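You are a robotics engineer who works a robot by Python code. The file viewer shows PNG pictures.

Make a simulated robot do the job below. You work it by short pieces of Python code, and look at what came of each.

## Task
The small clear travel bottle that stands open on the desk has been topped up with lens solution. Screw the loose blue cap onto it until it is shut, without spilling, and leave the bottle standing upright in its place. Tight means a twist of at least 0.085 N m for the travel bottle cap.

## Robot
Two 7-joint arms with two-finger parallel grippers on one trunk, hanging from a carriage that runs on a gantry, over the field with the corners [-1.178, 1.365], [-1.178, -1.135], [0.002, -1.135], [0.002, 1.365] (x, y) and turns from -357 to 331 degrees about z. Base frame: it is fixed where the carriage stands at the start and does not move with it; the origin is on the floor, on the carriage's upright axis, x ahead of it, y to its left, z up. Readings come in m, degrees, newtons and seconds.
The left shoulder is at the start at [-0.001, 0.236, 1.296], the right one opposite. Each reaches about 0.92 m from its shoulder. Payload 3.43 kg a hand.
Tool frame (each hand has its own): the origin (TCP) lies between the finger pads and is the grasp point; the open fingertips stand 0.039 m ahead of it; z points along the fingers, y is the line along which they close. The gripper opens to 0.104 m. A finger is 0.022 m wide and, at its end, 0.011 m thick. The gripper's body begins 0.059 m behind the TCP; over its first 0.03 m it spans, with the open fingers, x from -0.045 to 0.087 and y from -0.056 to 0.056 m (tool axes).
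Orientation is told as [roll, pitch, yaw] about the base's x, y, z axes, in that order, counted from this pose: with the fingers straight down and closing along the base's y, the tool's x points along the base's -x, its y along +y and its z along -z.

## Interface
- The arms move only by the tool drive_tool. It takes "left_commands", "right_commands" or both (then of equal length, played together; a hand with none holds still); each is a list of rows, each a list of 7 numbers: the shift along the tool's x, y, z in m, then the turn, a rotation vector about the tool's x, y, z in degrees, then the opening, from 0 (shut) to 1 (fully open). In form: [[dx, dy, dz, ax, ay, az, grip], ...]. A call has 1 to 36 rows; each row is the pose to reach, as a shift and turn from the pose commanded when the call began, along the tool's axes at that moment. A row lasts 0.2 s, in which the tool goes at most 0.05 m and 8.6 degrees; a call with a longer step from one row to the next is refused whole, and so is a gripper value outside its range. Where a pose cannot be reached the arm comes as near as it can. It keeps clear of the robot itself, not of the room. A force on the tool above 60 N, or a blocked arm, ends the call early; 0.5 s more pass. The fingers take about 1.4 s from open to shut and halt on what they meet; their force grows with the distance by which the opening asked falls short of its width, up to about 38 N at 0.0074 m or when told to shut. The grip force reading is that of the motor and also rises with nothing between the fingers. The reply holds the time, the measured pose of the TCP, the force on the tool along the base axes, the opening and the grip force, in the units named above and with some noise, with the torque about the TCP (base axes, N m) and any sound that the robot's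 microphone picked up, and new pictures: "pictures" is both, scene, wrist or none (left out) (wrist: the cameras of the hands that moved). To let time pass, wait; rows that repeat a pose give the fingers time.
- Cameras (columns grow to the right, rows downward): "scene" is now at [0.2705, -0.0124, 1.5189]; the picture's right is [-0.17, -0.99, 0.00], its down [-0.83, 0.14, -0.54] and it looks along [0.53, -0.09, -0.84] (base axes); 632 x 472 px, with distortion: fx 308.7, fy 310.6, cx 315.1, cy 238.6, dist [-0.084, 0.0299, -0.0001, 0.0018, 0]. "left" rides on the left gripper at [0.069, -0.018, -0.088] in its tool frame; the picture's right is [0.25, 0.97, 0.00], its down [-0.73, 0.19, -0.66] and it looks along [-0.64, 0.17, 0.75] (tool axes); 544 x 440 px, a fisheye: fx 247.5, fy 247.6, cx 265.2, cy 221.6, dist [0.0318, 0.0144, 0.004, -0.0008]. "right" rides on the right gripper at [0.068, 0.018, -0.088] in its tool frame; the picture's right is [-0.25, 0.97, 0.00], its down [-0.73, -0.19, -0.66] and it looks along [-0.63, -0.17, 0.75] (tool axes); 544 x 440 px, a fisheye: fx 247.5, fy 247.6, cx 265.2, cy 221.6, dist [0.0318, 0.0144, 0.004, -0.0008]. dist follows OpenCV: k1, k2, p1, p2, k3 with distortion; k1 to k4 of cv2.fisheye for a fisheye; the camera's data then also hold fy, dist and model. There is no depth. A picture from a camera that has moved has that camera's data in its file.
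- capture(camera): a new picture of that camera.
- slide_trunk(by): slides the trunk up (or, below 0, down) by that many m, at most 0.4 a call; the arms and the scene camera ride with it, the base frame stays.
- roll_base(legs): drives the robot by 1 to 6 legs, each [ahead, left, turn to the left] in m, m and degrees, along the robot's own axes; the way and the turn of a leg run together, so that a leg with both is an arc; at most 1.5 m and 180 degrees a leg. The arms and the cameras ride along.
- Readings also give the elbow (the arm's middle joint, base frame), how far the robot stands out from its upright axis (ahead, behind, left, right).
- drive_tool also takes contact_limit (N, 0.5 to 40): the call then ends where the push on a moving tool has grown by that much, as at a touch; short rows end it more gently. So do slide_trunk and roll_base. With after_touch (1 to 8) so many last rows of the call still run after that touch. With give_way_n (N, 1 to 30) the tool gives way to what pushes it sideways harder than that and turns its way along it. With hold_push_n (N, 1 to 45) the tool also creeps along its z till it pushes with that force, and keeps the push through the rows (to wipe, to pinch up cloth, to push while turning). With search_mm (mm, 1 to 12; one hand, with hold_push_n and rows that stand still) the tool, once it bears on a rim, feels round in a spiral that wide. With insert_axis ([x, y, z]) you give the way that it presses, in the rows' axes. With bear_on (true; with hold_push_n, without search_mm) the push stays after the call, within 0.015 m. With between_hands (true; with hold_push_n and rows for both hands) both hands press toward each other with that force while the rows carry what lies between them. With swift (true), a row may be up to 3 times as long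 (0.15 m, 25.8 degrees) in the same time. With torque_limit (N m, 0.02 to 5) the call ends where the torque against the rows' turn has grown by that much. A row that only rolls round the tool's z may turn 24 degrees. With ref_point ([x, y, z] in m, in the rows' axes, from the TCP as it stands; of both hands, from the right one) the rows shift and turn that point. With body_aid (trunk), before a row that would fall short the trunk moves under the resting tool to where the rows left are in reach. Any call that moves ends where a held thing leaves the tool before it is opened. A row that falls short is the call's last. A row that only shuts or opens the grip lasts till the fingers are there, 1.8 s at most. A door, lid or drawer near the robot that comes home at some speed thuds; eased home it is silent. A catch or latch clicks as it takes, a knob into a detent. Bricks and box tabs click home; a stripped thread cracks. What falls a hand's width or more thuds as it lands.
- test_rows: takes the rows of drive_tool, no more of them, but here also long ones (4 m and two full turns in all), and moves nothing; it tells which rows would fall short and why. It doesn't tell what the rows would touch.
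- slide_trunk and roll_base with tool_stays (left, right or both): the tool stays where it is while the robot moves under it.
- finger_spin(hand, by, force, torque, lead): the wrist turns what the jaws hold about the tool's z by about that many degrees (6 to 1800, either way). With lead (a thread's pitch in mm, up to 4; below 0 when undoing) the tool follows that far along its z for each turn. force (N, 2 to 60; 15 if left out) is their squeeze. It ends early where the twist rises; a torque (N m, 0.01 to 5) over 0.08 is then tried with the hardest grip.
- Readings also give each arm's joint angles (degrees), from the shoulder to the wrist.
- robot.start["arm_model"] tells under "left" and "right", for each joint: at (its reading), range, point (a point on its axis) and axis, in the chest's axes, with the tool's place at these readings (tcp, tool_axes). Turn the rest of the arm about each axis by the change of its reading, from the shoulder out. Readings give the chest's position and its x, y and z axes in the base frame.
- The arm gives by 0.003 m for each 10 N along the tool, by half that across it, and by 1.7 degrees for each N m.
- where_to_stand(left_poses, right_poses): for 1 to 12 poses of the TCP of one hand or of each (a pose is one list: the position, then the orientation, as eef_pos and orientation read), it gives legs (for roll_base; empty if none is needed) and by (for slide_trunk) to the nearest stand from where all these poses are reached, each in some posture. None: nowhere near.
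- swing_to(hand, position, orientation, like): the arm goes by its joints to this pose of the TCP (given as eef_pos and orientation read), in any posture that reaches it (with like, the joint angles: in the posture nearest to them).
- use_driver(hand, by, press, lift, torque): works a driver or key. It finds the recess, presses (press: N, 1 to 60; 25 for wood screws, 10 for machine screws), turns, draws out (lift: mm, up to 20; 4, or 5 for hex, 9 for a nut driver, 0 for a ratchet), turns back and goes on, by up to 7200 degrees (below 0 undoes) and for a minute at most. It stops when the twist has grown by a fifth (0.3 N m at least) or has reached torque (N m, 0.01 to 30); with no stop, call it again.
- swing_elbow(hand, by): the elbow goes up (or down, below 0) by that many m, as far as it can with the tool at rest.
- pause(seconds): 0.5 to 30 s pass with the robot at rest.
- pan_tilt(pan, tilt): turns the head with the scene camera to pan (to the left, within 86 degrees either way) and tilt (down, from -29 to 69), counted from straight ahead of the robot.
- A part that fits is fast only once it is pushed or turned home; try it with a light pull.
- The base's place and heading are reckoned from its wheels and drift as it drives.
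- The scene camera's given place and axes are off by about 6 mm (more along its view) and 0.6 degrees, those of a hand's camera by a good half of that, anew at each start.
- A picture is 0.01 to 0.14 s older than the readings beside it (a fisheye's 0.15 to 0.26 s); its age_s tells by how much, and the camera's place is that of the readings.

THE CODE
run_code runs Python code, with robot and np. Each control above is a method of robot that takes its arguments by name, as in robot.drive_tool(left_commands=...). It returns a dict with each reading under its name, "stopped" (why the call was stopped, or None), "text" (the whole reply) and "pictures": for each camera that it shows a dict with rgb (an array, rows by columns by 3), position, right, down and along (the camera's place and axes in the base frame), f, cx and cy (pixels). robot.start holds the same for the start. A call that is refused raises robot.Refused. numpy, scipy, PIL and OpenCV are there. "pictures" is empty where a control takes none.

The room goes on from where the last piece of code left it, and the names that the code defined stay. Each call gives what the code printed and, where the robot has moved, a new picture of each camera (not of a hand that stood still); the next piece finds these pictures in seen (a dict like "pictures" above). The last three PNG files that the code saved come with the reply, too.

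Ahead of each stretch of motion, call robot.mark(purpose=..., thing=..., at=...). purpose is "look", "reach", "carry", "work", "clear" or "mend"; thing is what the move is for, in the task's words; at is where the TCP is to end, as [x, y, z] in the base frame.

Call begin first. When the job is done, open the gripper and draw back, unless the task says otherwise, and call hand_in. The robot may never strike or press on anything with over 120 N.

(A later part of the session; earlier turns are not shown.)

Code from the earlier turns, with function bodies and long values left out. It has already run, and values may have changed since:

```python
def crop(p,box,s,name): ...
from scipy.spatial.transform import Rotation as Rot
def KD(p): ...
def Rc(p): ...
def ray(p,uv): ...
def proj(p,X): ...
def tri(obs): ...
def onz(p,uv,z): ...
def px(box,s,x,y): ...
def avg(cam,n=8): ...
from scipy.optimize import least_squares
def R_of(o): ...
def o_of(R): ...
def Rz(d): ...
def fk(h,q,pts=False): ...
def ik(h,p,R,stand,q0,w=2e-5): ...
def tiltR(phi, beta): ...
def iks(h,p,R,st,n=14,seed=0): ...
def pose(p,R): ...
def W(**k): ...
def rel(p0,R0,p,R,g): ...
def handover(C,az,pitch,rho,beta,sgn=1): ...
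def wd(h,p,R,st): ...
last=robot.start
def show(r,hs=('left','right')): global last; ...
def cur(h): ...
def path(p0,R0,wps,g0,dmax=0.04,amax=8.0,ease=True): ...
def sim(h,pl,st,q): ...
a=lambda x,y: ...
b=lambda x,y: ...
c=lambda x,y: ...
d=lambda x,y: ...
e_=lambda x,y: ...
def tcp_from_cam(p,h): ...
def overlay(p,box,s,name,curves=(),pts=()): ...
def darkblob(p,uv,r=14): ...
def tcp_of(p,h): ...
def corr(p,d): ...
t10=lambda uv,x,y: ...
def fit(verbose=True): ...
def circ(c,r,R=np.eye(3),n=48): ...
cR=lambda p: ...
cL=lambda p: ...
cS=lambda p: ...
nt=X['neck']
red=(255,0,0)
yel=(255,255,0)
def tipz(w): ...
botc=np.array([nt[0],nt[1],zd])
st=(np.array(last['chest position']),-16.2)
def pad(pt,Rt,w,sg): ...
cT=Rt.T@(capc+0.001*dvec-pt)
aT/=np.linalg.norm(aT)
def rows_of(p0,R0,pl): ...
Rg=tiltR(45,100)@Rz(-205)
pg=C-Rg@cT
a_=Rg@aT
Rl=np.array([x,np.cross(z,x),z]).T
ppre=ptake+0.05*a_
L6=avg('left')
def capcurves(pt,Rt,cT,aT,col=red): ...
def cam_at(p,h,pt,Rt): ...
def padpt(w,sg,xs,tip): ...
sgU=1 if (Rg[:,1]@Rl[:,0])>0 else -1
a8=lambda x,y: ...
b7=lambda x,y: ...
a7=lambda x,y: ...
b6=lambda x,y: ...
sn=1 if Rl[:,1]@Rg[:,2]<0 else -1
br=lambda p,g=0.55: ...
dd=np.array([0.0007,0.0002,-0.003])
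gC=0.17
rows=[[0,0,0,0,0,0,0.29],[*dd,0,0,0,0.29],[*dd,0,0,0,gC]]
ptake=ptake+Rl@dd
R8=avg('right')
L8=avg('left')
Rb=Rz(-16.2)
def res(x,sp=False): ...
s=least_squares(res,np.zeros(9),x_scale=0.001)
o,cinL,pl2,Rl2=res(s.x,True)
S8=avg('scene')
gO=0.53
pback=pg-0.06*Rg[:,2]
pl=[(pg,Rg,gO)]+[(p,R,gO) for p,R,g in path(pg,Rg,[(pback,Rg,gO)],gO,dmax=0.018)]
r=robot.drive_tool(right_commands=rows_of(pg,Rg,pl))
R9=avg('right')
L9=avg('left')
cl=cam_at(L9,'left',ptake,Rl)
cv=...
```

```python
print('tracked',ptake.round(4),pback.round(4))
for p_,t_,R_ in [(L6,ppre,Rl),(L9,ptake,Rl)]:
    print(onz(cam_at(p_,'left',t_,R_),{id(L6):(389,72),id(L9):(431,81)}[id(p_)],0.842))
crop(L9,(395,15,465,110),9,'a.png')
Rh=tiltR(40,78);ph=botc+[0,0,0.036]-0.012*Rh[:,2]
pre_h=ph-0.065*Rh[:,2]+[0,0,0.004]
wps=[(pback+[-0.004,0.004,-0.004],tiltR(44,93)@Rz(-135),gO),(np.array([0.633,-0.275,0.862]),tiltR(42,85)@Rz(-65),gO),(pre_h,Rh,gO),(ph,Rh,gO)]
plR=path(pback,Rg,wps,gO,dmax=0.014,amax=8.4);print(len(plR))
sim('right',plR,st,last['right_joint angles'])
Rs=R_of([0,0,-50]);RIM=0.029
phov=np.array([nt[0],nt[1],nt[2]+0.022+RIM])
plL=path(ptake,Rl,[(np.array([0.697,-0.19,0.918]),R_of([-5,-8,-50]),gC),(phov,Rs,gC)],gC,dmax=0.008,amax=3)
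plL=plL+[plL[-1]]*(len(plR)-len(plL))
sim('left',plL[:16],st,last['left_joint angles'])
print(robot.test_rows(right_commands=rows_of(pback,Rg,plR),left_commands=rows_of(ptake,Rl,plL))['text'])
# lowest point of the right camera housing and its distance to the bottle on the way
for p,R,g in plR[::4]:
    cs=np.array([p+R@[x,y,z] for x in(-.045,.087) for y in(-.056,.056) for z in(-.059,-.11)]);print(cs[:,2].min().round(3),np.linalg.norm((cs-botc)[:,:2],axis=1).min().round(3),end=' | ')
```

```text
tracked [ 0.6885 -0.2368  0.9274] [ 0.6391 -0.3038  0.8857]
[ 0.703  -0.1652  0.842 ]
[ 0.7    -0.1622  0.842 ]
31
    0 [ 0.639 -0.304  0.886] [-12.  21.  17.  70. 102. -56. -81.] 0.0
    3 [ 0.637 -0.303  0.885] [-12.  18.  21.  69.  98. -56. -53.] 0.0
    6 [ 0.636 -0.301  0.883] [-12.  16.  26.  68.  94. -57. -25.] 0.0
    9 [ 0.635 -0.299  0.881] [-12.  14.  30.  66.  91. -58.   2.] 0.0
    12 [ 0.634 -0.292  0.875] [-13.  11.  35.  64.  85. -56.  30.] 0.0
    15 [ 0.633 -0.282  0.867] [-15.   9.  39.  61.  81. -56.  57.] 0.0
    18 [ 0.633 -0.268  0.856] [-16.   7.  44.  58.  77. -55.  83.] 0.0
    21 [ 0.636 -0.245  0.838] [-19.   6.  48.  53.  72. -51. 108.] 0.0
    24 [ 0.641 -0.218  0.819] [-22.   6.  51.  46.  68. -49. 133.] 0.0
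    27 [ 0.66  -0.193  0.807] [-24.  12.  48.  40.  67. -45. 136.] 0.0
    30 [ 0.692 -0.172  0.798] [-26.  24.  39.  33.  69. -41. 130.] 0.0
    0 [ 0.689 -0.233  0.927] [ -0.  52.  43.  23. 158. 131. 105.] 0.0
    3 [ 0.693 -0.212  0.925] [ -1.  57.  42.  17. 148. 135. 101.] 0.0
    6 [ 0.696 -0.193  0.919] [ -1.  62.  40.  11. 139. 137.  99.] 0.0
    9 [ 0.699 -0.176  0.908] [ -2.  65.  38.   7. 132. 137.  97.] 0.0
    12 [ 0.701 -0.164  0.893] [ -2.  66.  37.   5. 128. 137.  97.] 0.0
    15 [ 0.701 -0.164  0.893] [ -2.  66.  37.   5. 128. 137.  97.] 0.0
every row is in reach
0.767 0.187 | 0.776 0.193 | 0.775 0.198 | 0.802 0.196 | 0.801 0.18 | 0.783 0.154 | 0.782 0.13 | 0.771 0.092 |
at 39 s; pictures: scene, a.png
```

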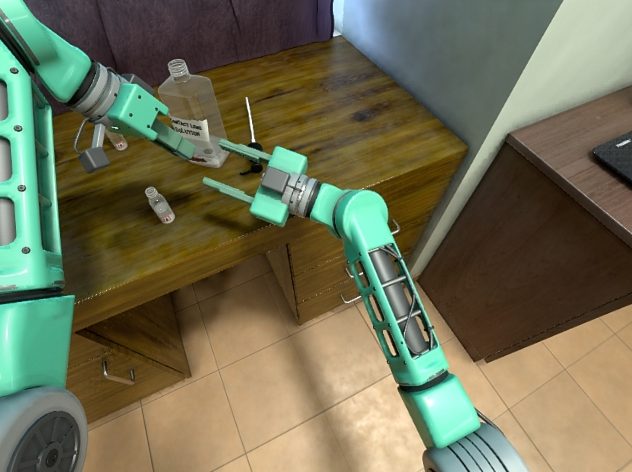

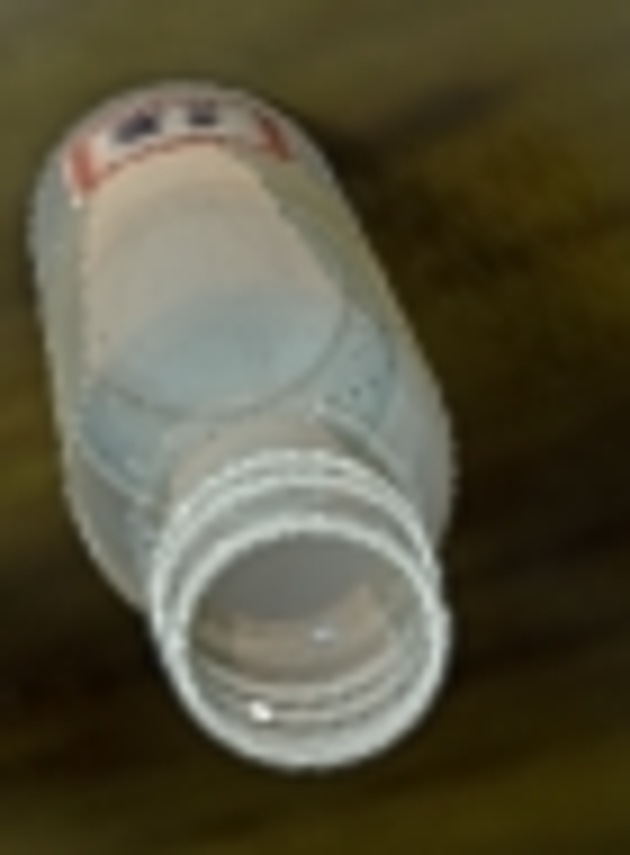

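```python
robot.mark(purpose='reach',thing='travel bottle',at=[float(x) for x in ph])
r=robot.drive_tool(right_commands=rows_of(pback,Rg,plR),left_commands=rows_of(ptake,Rl,plL));show(r)
print(ph.round(4),o_of(Rh).round(1),phov.round(4))
R10=avg('right');L10=avg('left')
def botcurves(b): return [(circ(b+[0,0,0.082],0.009),red),(circ(b+[0,0,0.002],0.014),yel),(circ(b+[0,0,0.057],0.014),yel)]
def capcv(pt,Rt): return [(circ(pt+Rt@[0,0,0.0052],0.0113,Rt),(0,255,0)),(circ(pt+Rt@[0,0,RIM],0.0116,Rt),(0,255,0))]
cv=botcurves(botc)+capcv(phov,Rs)+[(pad(ph,Rh,r['right_gripper_width'],s),(255,0,255)) for s in (1,-1)]+[(pad(phov,Rs,r['left_gripper_width'],s),(0,255,255)) for s in (1,-1)]
overlay(br(cam_at(R10,'right',ph,Rh),0.8),(160,0,360,290),4,'a.png',cv);overlay(br(cam_at(L10,'left',phov,Rs),0.8),(200,80,340,240),7,'b.png',cv)
```

```text
t 45.6 stopped: None
  left [0.701, -0.1659, 0.8919] [-0.2, -0.1, -50.2] F [0.3, -0.6, 0.3] M [-0.05, 0.04, -0.01] w 0.0228 gf 21.8 q [-1.8, 64.4, 31.8, 13.9, 124.4, 142.5, 92.2]
  right [0.6913, -0.1713, 0.7988] [1.5, 77.8, -138.7] F [1.2, -1.4, 0.5] M [0.0, 0.0, 0.0] w 0.0555 gf 0.0 q [-26.0, 25.0, 37.3, 34.0, 69.2, -40.9, 130.1]
  * left joints allow a turn about the tool's z of [270.0, -90.0]
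  * right joints allow a turn about the tool's z of [60.0, -310.0]
[ 0.6917 -0.1716  0.7985] [   0.   78. -140.] [ 0.7007 -0.164   0.893 ]
at 46 s; pictures: scene, right, left, a.png, b.png
```

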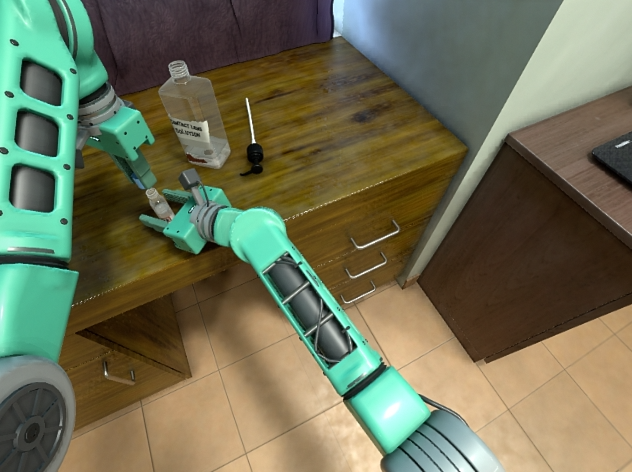

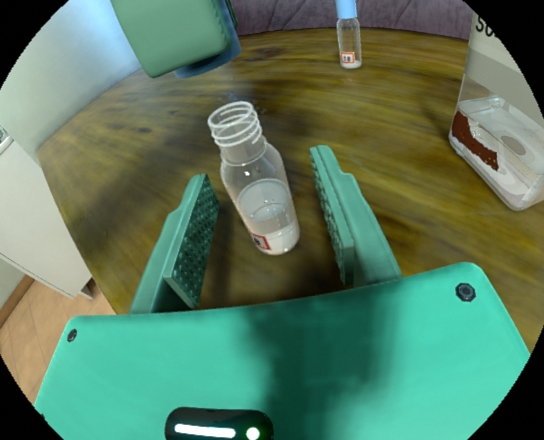

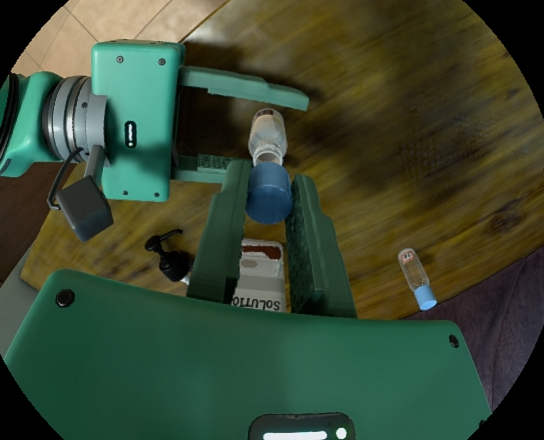

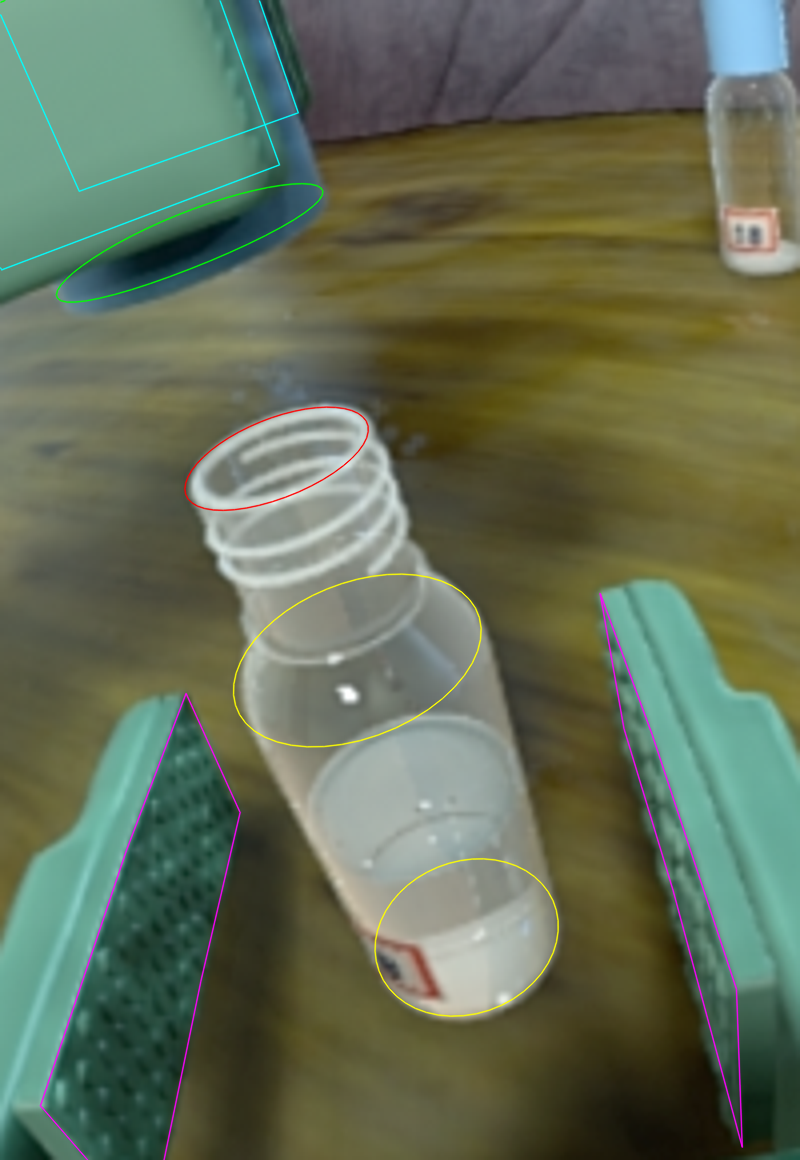

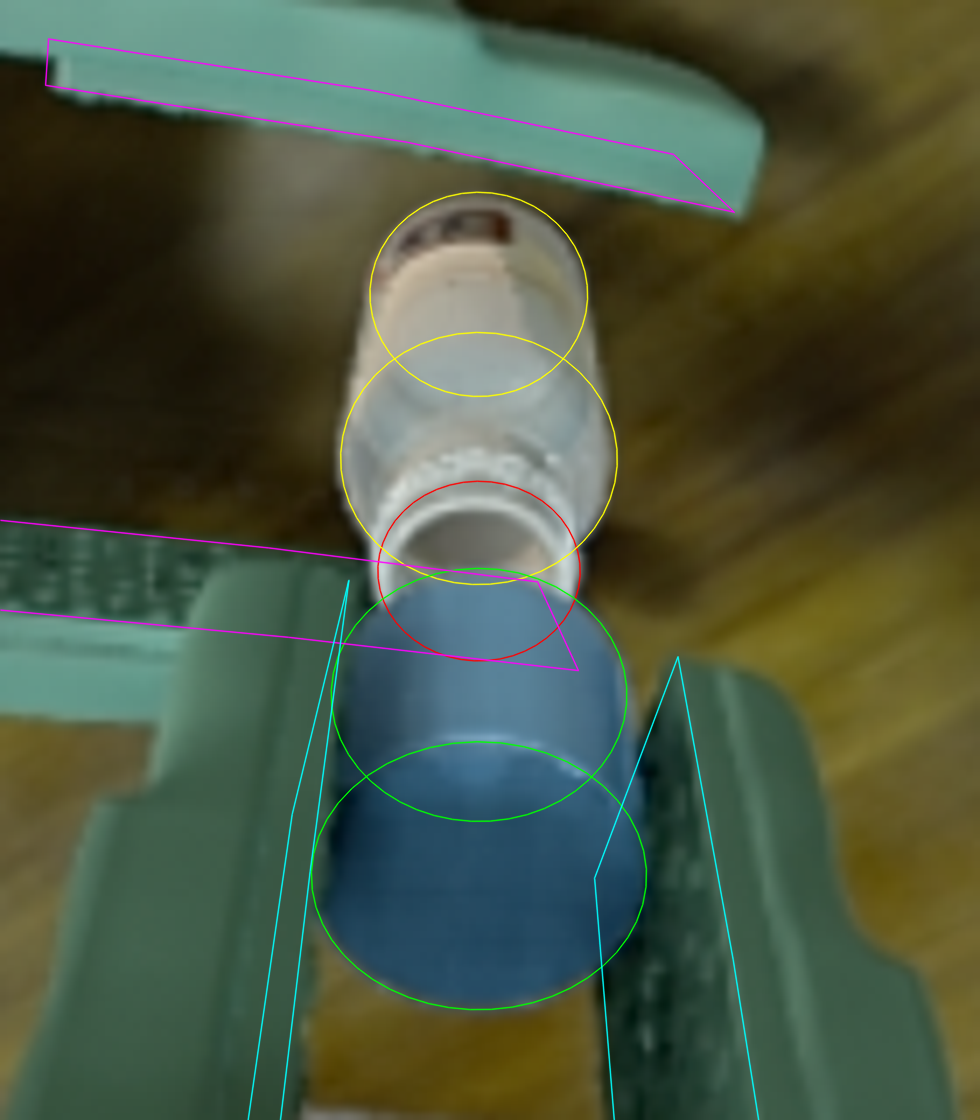

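```python
gB=0.228
robot.mark(purpose='work',thing='travel bottle',at=[float(x) for x in ph])
r=robot.drive_tool(right_commands=[[0,0,0,0,0,0,gB]]);show(r)
R11=avg('right');L11=avg('left')
cv=botcurves(botc)+capcv(phov,Rs)
overlay(br(cam_at(R11,'right',ph,Rh),0.8),(165,20,305,180),7,'a.png',cv);overlay(br(cam_at(L11,'left',phov,Rs),0.8),(230,100,310,200),11,'b.png',cv)
crop(br(R11,0.8),(100,0,270,150),6,'c.png')
```

```text
t 47.5 stopped: None
  left [0.7011, -0.1657, 0.8919] [-0.2, -0.1, -50.2] F [0.5, 0.0, -0.1] M [0.01, 0.01, -0.01] w 0.0228 gf 21.8 q [-1.8, 64.4, 31.8, 13.9, 124.4, 142.5, 92.2]
  right [0.6914, -0.1713, 0.799] [-0.7, 77.8, -140.6] F [0.4, 0.0, 0.3] M [0.01, -0.01, 0.03] w 0.0275 gf 14.5 q [-26.0, 25.0, 37.5, 33.7, 69.0, -41.1, 130.8]
  * left_mean force [0.05, 0.01, 0.04]
  * right_mean force [0.03, 0.01, 0.21]
  * right joints allow a turn about the tool's z of [60.0, -310.0]
at 48 s; pictures: scene, right, a.png, b.png, c.png
```

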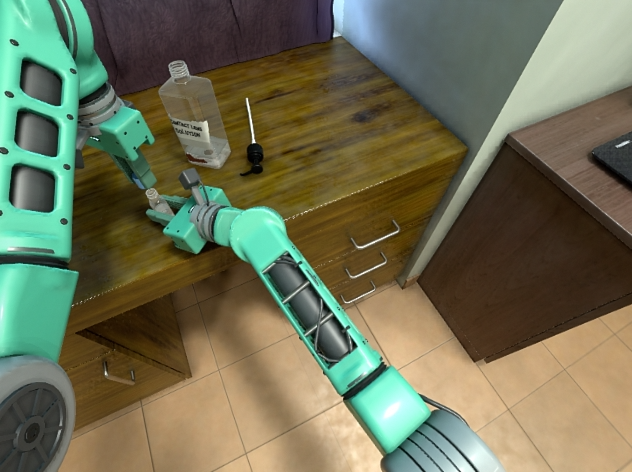

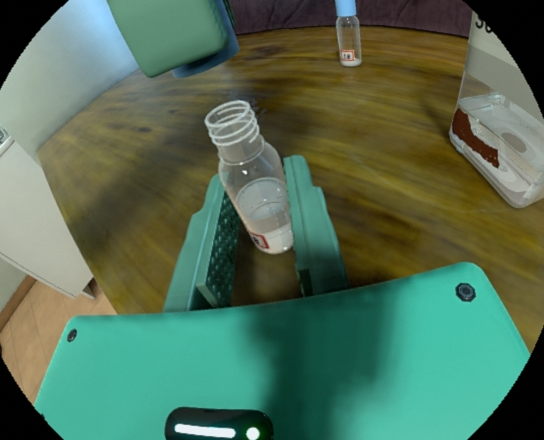

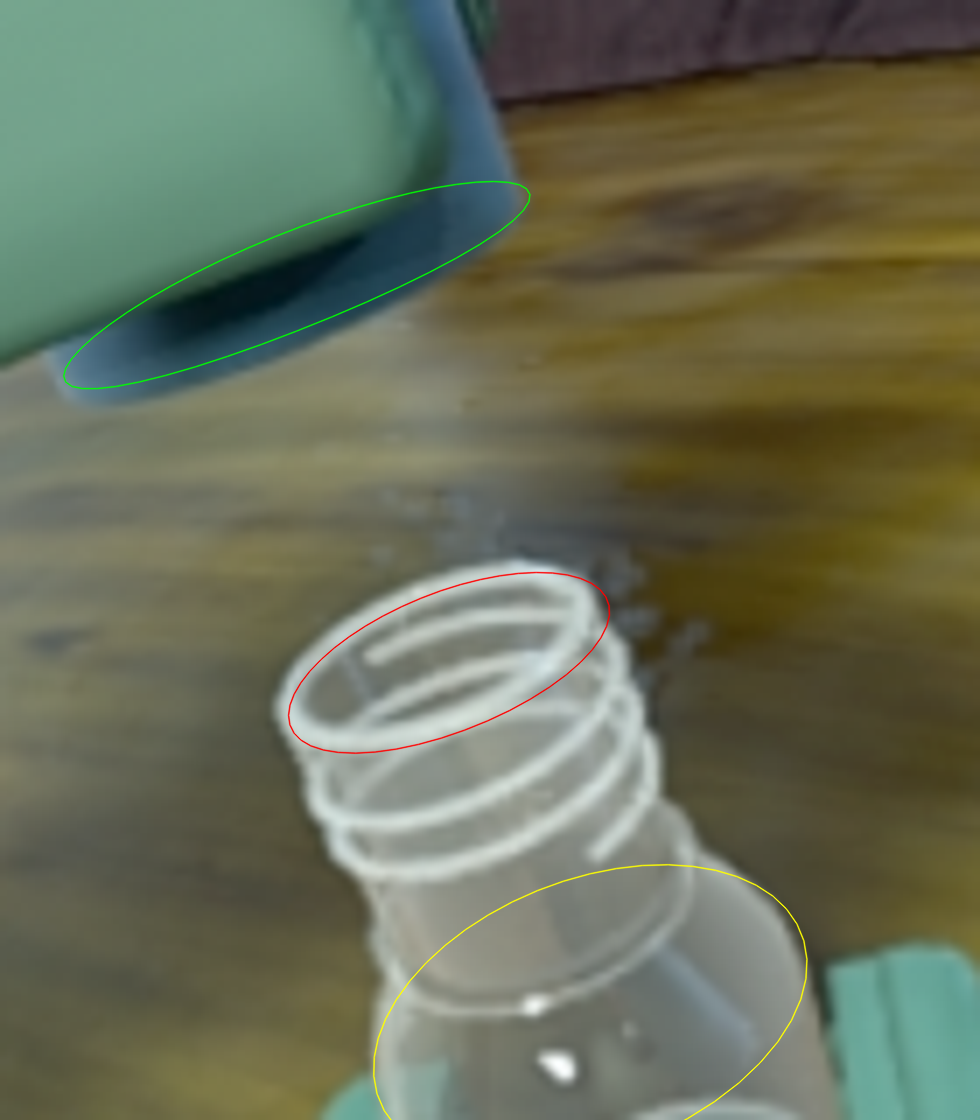

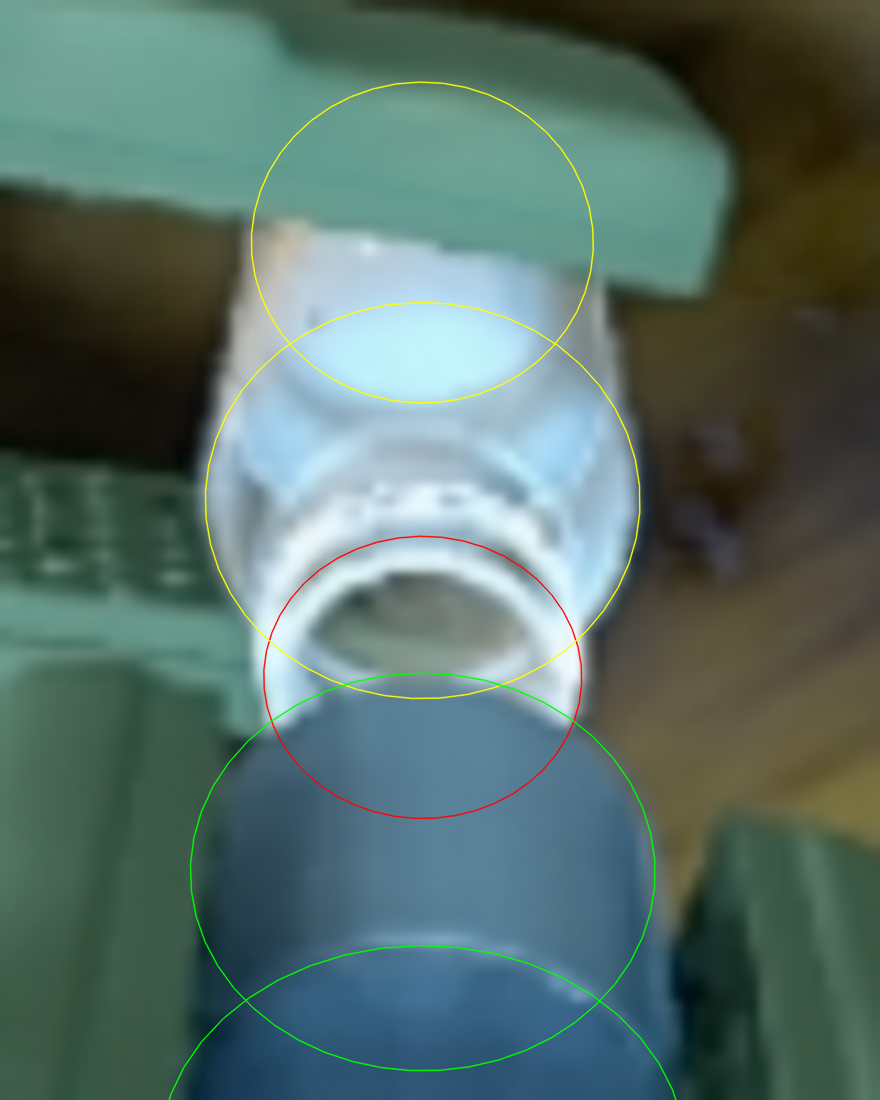

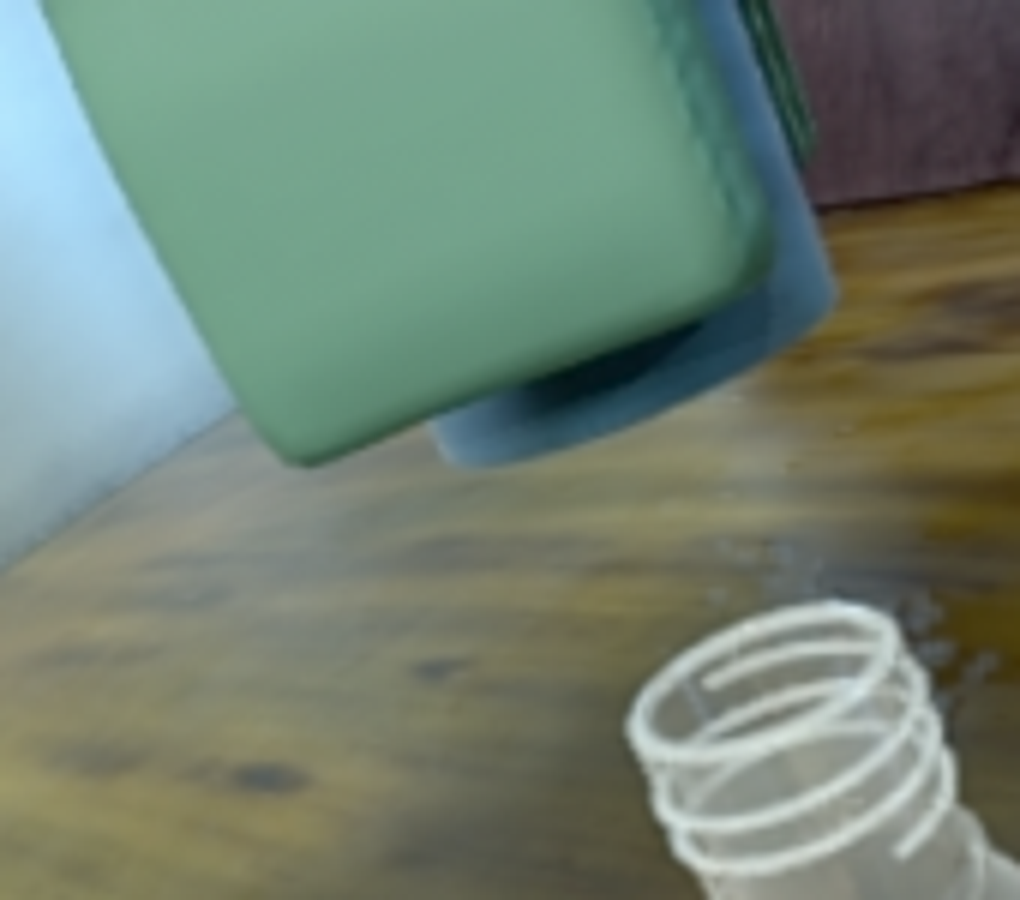

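```python
zs=[0.004,0.009,0.014,0.018,0.021,0.023,0.025,0.0265,0.028,0.0295,0.031,0.0325,0.034,0.0355]
robot.mark(purpose='carry',thing='blue cap',at=[float(phov[0]),float(phov[1]),0.863])
r=robot.drive_tool(left_commands=[[-0.0003,-0.0003,z,0,0,0,gC] for z in zs],contact_limit=3);show(r)
R12=avg('right');L12=avg('left')
pn=phov+Rs@[-0.0003,-0.0003,0];pn[2]=r['left_eef_pos'][2]
cv=botcurves(botc)+capcv(pn,Rs)
overlay(br(cam_at(R12,'right',ph,Rh),0.8),(160,40,310,200),6,'a.png',cv);overlay(br(cam_at(L12,'left',pn,Rs),0.8),(225,110,315,230),9,'b.png',cv)
```

```text
t 51.0 stopped: stopped in row 14 (left hand): the force on the tool changed by as much as was asked; the commanded pose now lies on the row's line, as far along as the tool got
  left [0.7009, -0.1635, 0.8596] [-0.5, 0.1, -50.2] F [0.2, -0.7, 0.7] M [-0.01, 0.03, 0.02] w 0.0228 gf 21.0 q [-1.7, 60.3, 31.0, 17.4, 126.3, 140.2, 93.8]
  right [0.6915, -0.1709, 0.7989] [-0.3, 77.8, -140.2] F [0.1, 1.2, 0.6] M [0.02, -0.1, 0.01] w 0.0275 gf 14.5 q [-26.0, 25.1, 37.4, 33.8, 69.1, -41.0, 130.5]
  * left joints allow a turn about the tool's z of [270.0, -90.0]
  * stopped in row 14 (left hand) the force on the tool changed by as much as was asked; the commanded pose now lies on the row's line, as far along as the tool got
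at 51 s; pictures: scene, left, a.png, b.png
```

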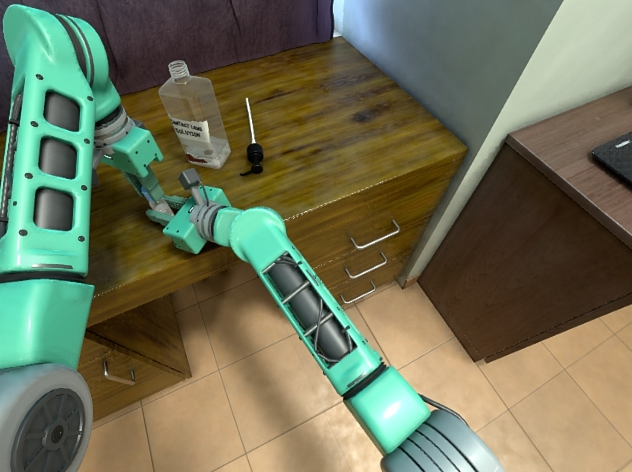

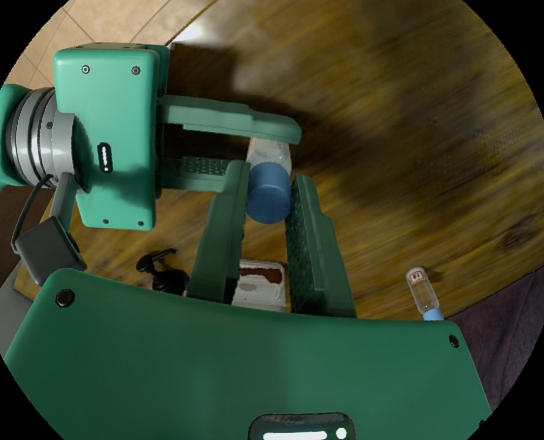

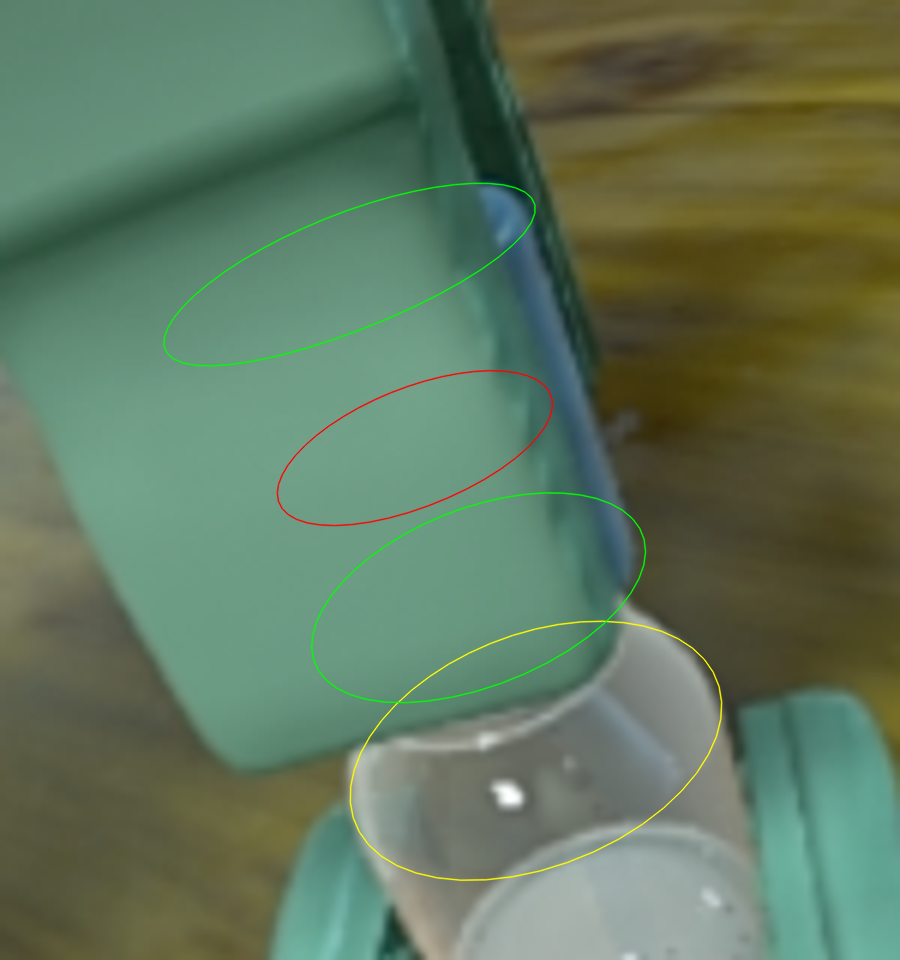

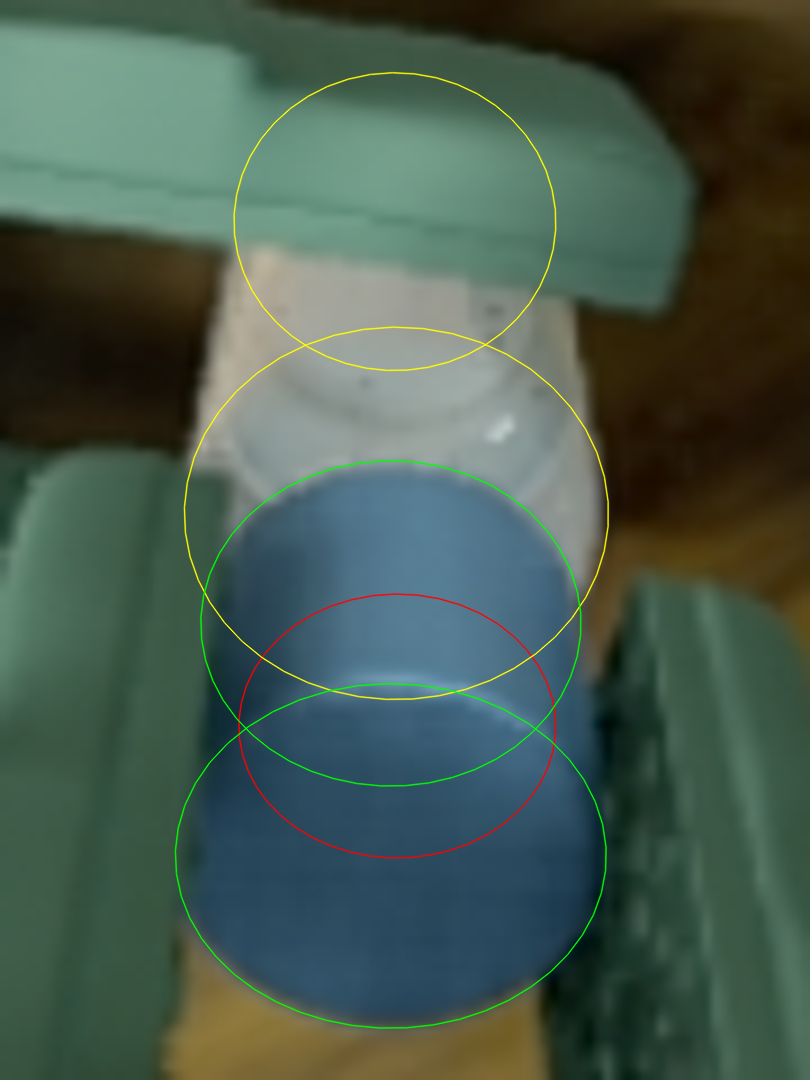

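```python
angs=list(np.cumsum([5]+[10]*22+[5]))
rows=[[0,0,0,0,0,float(a),gC] for a in angs]
print(robot.test_rows(left_commands=rows)['text'])
robot.mark(purpose='work',thing='blue cap',at=[0.7007,-0.164,0.857])
r=robot.drive_tool(left_commands=rows,hold_push_n=3,torque_limit=0.08);show(r)
R13=avg('right');L13=avg('left')
overlay(br(cam_at(R13,'right',ph,Rh),0.8),(160,40,320,270),4,'a.png',botcurves(botc))
```

```text
every row is in reach
t 56.3 stopped: None
  left [0.7012, -0.1638, 0.8573] [0.0, 0.1, 79.8] F [0.8, -1.2, 1.9] M [-0.15, -0.17, -0.01] w 0.0228 gf 21.1 q [-1.8, 62.6, 39.2, 1.4, 133.4, 129.6, -128.9]
  right [0.6917, -0.1709, 0.799] [-1.9, 77.7, -141.9] F [0.1, 0.7, 0.8] M [0.09, 0.13, -0.01] w 0.0275 gf 14.5 q [-26.0, 25.1, 37.5, 33.6, 69.0, -41.1, 131.0]
  * left joints allow a turn about the tool's z of [40.0, -320.0]
at 56 s; pictures: scene, left, a.png
```

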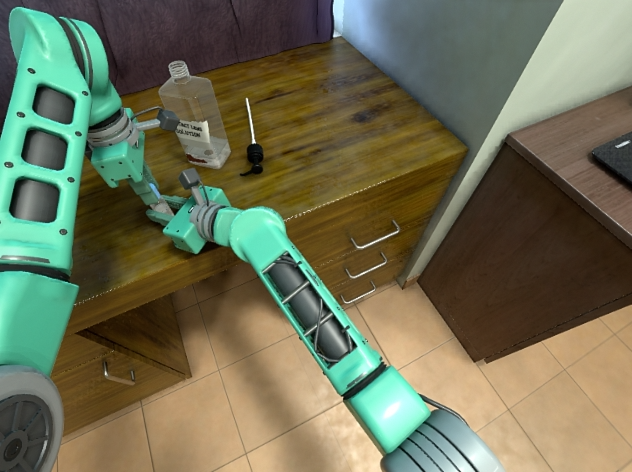

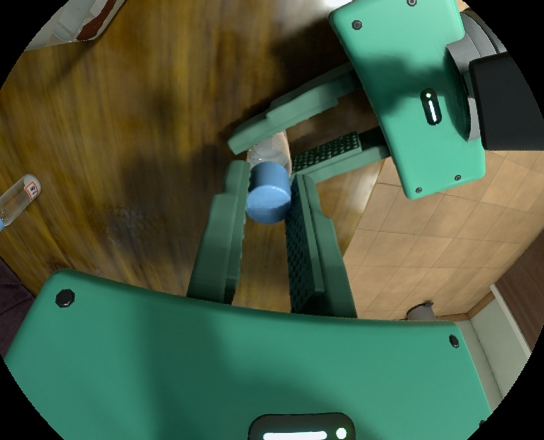

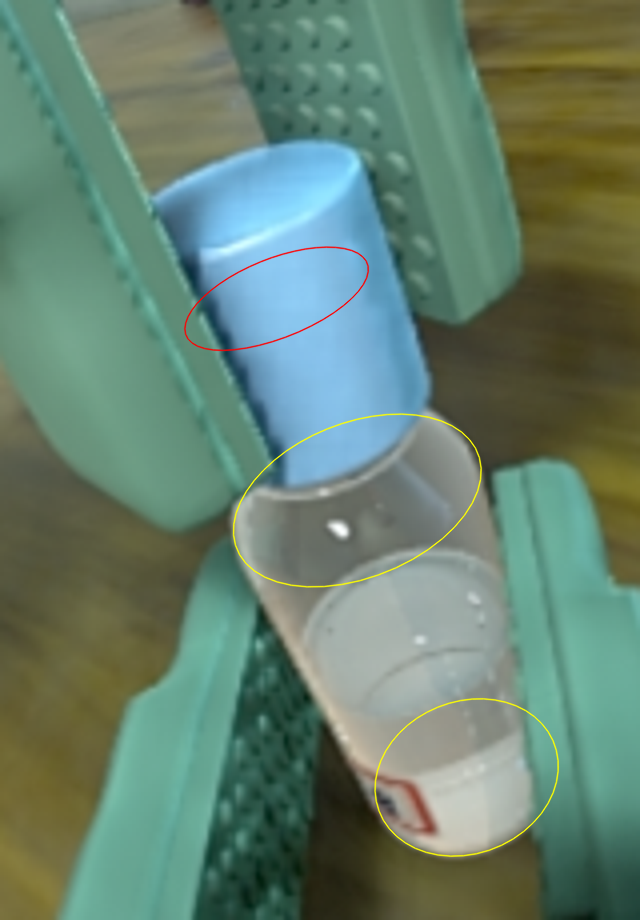

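```python
gW=0.32
back=list(-np.cumsum([10]+[22]*12+[11]))
rows=[[0,0,0,0,0,0,gW]]+[[0,0,0,0,0,float(a),gW] for a in back]+[[0,0,0,0,0,float(back[-1]),gC]]
print(back[-1],robot.test_rows(left_commands=rows)['text'])
r=robot.drive_tool(left_commands=rows);show(r)
R14=avg('right');L14=avg('left')
overlay(br(cam_at(R14,'right',ph,Rh),0.8),(160,40,320,270),4,'a.png',botcurves(botc)+[(circ(botc+[0,0,0.0895],0.0113),(0,255,0))])
```

```text
-285 every row is in reach
t 61.5 stopped: None
  left [0.7012, -0.165, 0.8558] [0.1, 0.2, 5.2] F [1.0, -0.9, -0.4] M [-0.01, 0.01, -0.04] w 0.0228 gf 21.9 q [-1.8, 69.3, -2.8, 49.4, 112.3, 156.8, 135.5]
  right [0.6915, -0.1708, 0.799] [-0.7, 77.7, -140.7] F [-0.5, 0.0, 0.2] M [0.0, 0.0, 0.01] w 0.0275 gf 14.5 q [-26.0, 24.9, 38.3, 32.9, 69.2, -41.0, 130.4]
  * left joints allow a turn about the tool's z of [320.0, -30.0]
at 62 s; pictures: scene, left, a.png
```

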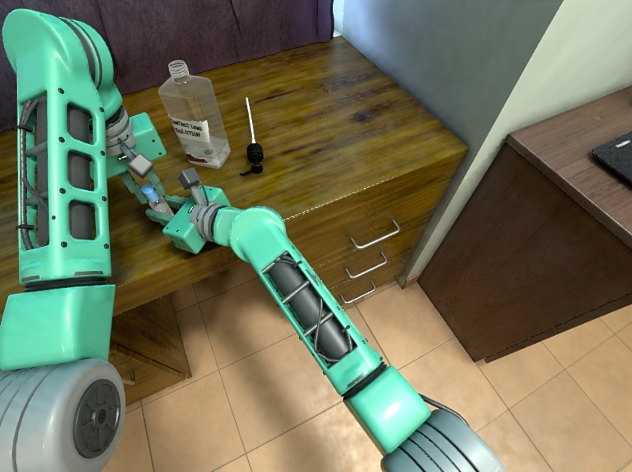

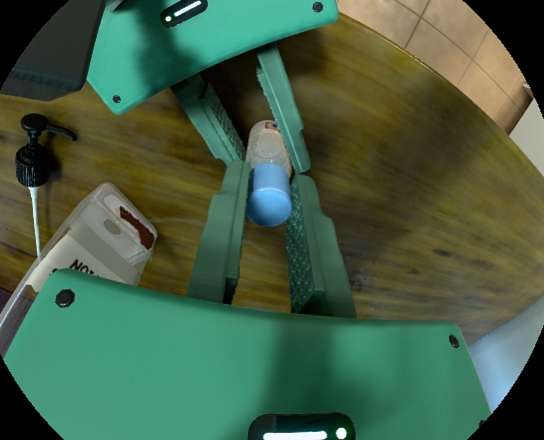

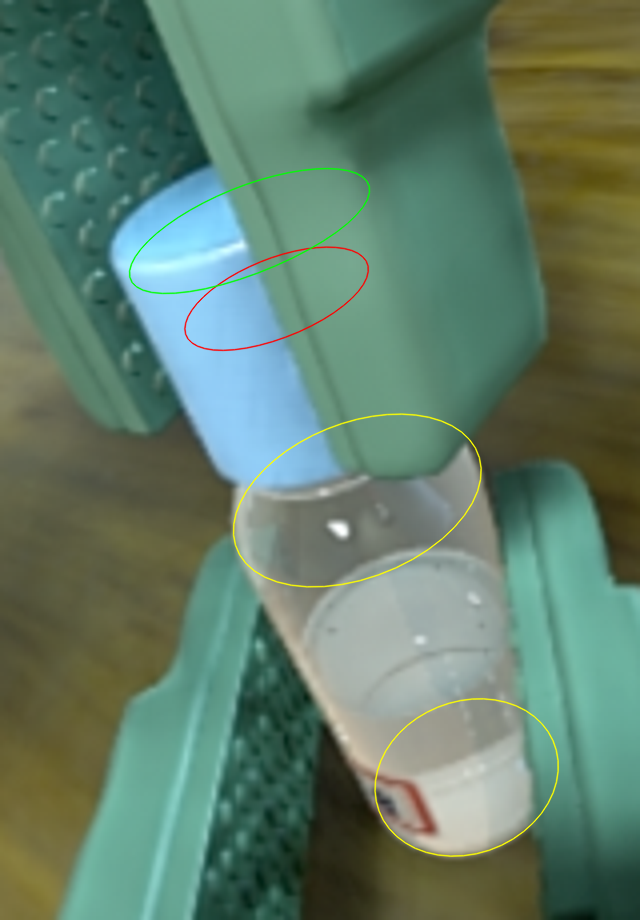

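```python
angs=list(np.cumsum([5]+[10]*9+[8]*4+[6]*22))
rows=[[0,0,0,0,0,float(a),gC] for a in angs]
print(angs[-1],len(rows))
robot.mark(purpose='work',thing='blue cap',at=[0.7007,-0.164,0.854])
r=robot.drive_tool(left_commands=rows,hold_push_n=3,torque_limit=0.09);show(r)
R15=avg('right');L15=avg('left')
overlay(br(cam_at(R15,'right',ph,Rh),0.8),(160,40,320,270),4,'a.png',botcurves(botc)+[(circ(botc+[0,0,0.0895],0.0113),(0,255,0))])
```

```text
259 36
t 69.2 stopped: None
  left [0.7008, -0.1647, 0.8529] [0.1, -0.2, 105.8] F [-0.5, 0.2, 3.4] M [-0.06, 0.05, 0.08] w 0.0225 gf 22.0 q [-1.9, 60.2, 34.5, 11.8, 129.0, 135.8, -107.0]
  right [0.6918, -0.1709, 0.7989] [-1.3, 77.9, -141.3] F [1.0, -0.3, 0.0] M [0.14, -0.06, 0.01] w 0.0275 gf 14.0 q [-26.0, 24.9, 38.2, 32.9, 69.4, -40.8, 130.3]
  * left joints allow a turn about the tool's z of [70.0, -290.0]
at 69 s; pictures: scene, left, a.png
```

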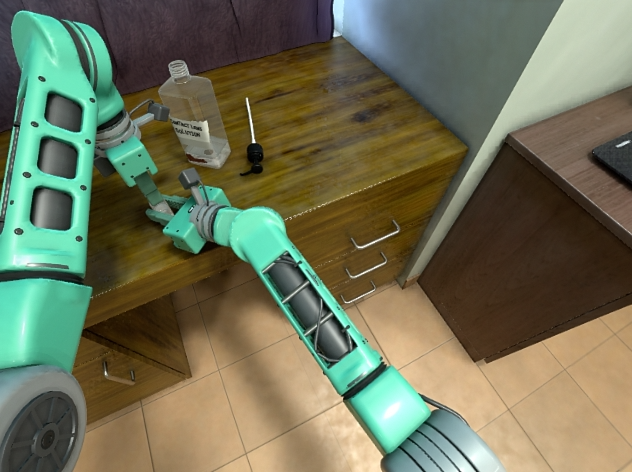

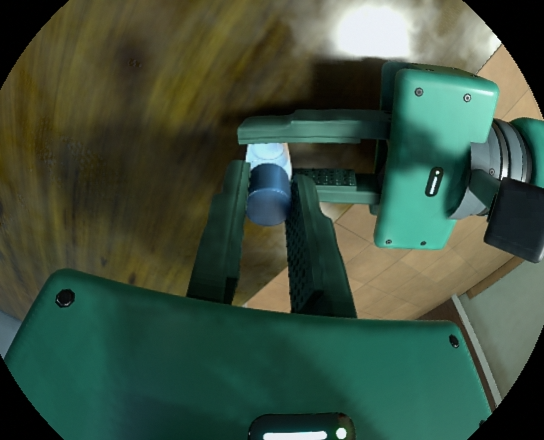

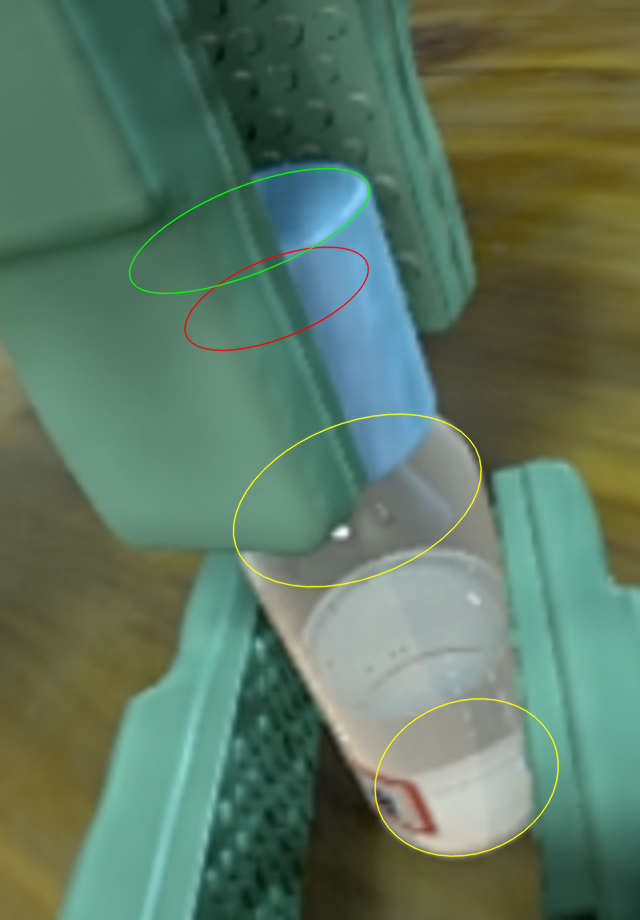

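```python
r=robot.pause(seconds=0.5);show(r);print(r['text'][:700])
```

```text
t 69.7 stopped: None
  left [0.7008, -0.1647, 0.8529] [0.1, -0.2, 105.8] F [-1.0, 0.4, 3.7] M [-0.09, 0.1, 0.01] w 0.0225 gf 21.8 q [-1.9, 60.2, 34.5, 11.7, 129.0, 135.7, -107.1]
  right [0.6918, -0.1709, 0.7989] [-1.1, 77.8, -141.3] F [0.5, -0.6, 1.1] M [0.06, -0.04, -0.05] w 0.0275 gf 13.7 q [-26.0, 24.9, 38.2, 32.9, 69.4, -40.8, 130.3]
  * left_mean force [-0.73, 0.51, 3.41]
  * right_mean force [0.56, -0.14, 0.07]
clock: 69.7
left_eef_pos: [0.7008, -0.1647, 0.8529]
left_orientation: [0.1, -0.2, 105.8]
left_force: [-1.0, 0.4, 3.7]
left_mean force: [-0.73, 0.51, 3.41]
left_moment: [-0.09, 0.1, 0.01]
left_gripper_width: 0.0225
left_grasp_force: 21.8
left_joint angles: [-1.9, 60.2, 34.5, 11.7, 129.0, 135.7, -107.1]
left_elbow: [0.3479, -0.0505, 0.9977]
right_eef_pos: [0.6918, -0.1709, 0.7989]
right_orientation: [-1.1, 77.8, -141.3]
right_force: [0.5, -0.6, 1.1]
right_mean force: [0.56, -0.14, 0.07]
right_moment: [0.06, -0.04, -0.05]
right_gripper_width: 0.0275
right_grasp_force: 13.7
right_joint angles: [-26.0, 24.9, 38.2, 32.9, 69.4, -40.8, 130.3]
right_elbow: [0.1589, -0.3696, 0.8419]
trunk travel left
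at 70 s; pictures: scene
```

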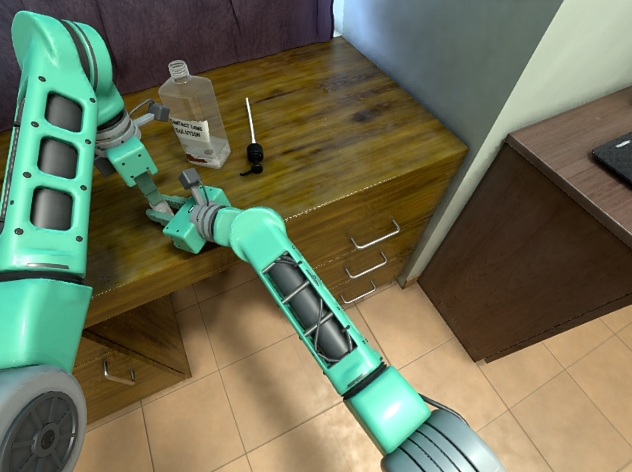

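```python
rows=[[0,0,0,0,0,float(a),gC] for a in np.arange(2,43,2)]
print(robot.test_rows(left_commands=rows)['text'])
r=robot.drive_tool(left_commands=rows,torque_limit=0.09);show(r)
R16=avg('right');L16=avg('left')
overlay(br(cam_at(R16,'right',ph,Rh),0.8),(160,40,320,270),4,'a.png',botcurves(botc)+[(circ(botc+[0,0,0.0895],0.0113),(0,255,0))])
```

```text
every row is in reach
t 75.4 stopped: stopped in row 20 (left hand): the torque grew by the amount asked; the commanded pose is now the measured one
  left [0.7009, -0.1634, 0.8546] [0.1, 0.1, 68.3] F [-0.1, 0.1, 0.9] M [-0.03, 0.02, -0.04] w 0.0225 gf 21.7 q [-1.7, 60.1, 32.8, 14.6, 127.9, 137.8, -145.9]
  right [0.692, -0.1711, 0.7987] [-0.5, 77.6, -140.4] F [0.5, 1.1, 0.2] M [0.03, 0.03, 0.07] w 0.0275 gf 14.7 q [-26.0, 24.4, 41.3, 29.6, 70.0, -40.7, 129.3]
  * left joints allow a turn about the tool's z of [30.0, -330.0]
  * stopped in row 20 (left hand) the torque grew by the amount asked; the commanded pose is now the measured one
at 75 s; pictures: scene, left, a.png
```

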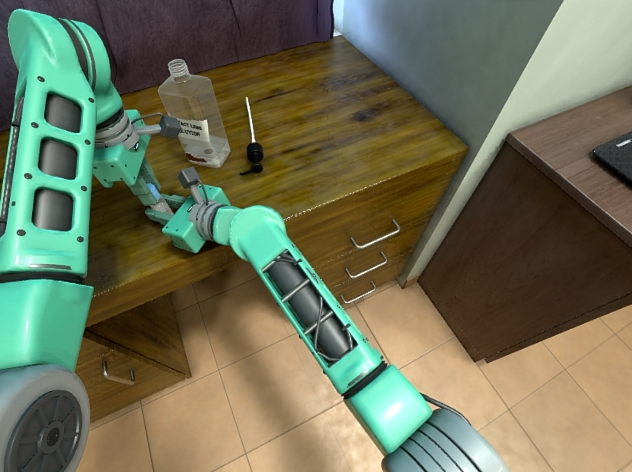

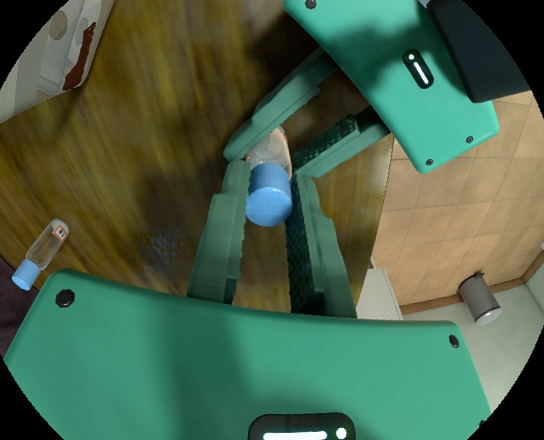

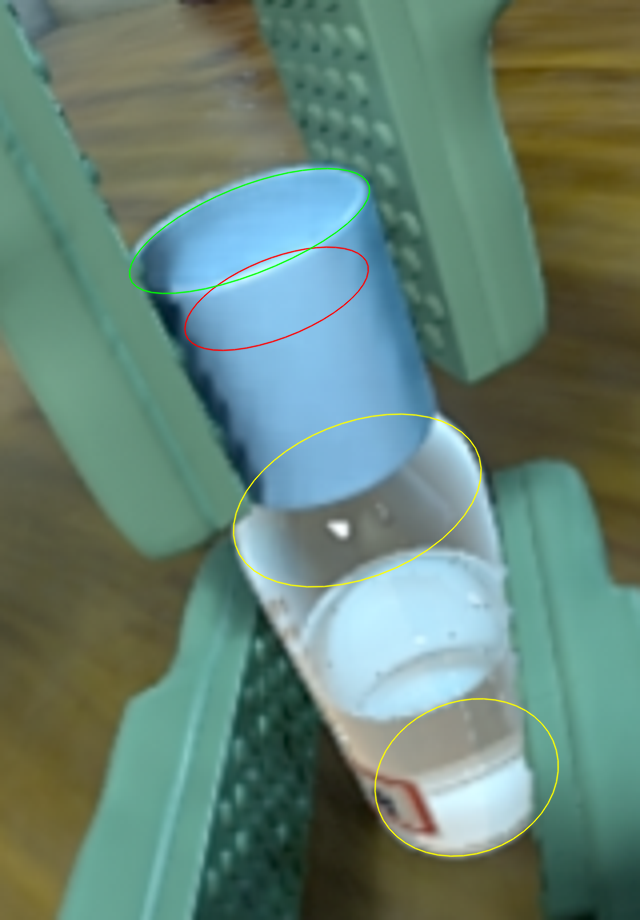

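```python
rows=[[0,0,0,0,0,float(a),gC] for a in (1,2,3,4,5)]
r=robot.drive_tool(left_commands=rows,torque_limit=0.2);show(r)
```

```text
t 77.6 stopped: None
  left [0.7009, -0.1636, 0.8546] [0.3, 0.2, 63.9] F [-0.2, 0.2, -0.4] M [0.0, 0.02, 0.1] w 0.0225 gf 21.4 q [-1.8, 60.3, 33.2, 13.7, 128.3, 137.2, -150.0]
  right [0.6919, -0.1712, 0.7987] [-0.8, 77.8, -140.9] F [0.0, 0.8, 0.4] M [-0.02, -0.03, -0.15] w 0.0275 gf 14.3 q [-26.1, 24.2, 41.6, 29.6, 69.5, -40.3, 129.6]
  * left joints allow a turn about the tool's z of [20.0, -340.0]
at 78 s; pictures: scene, left
```

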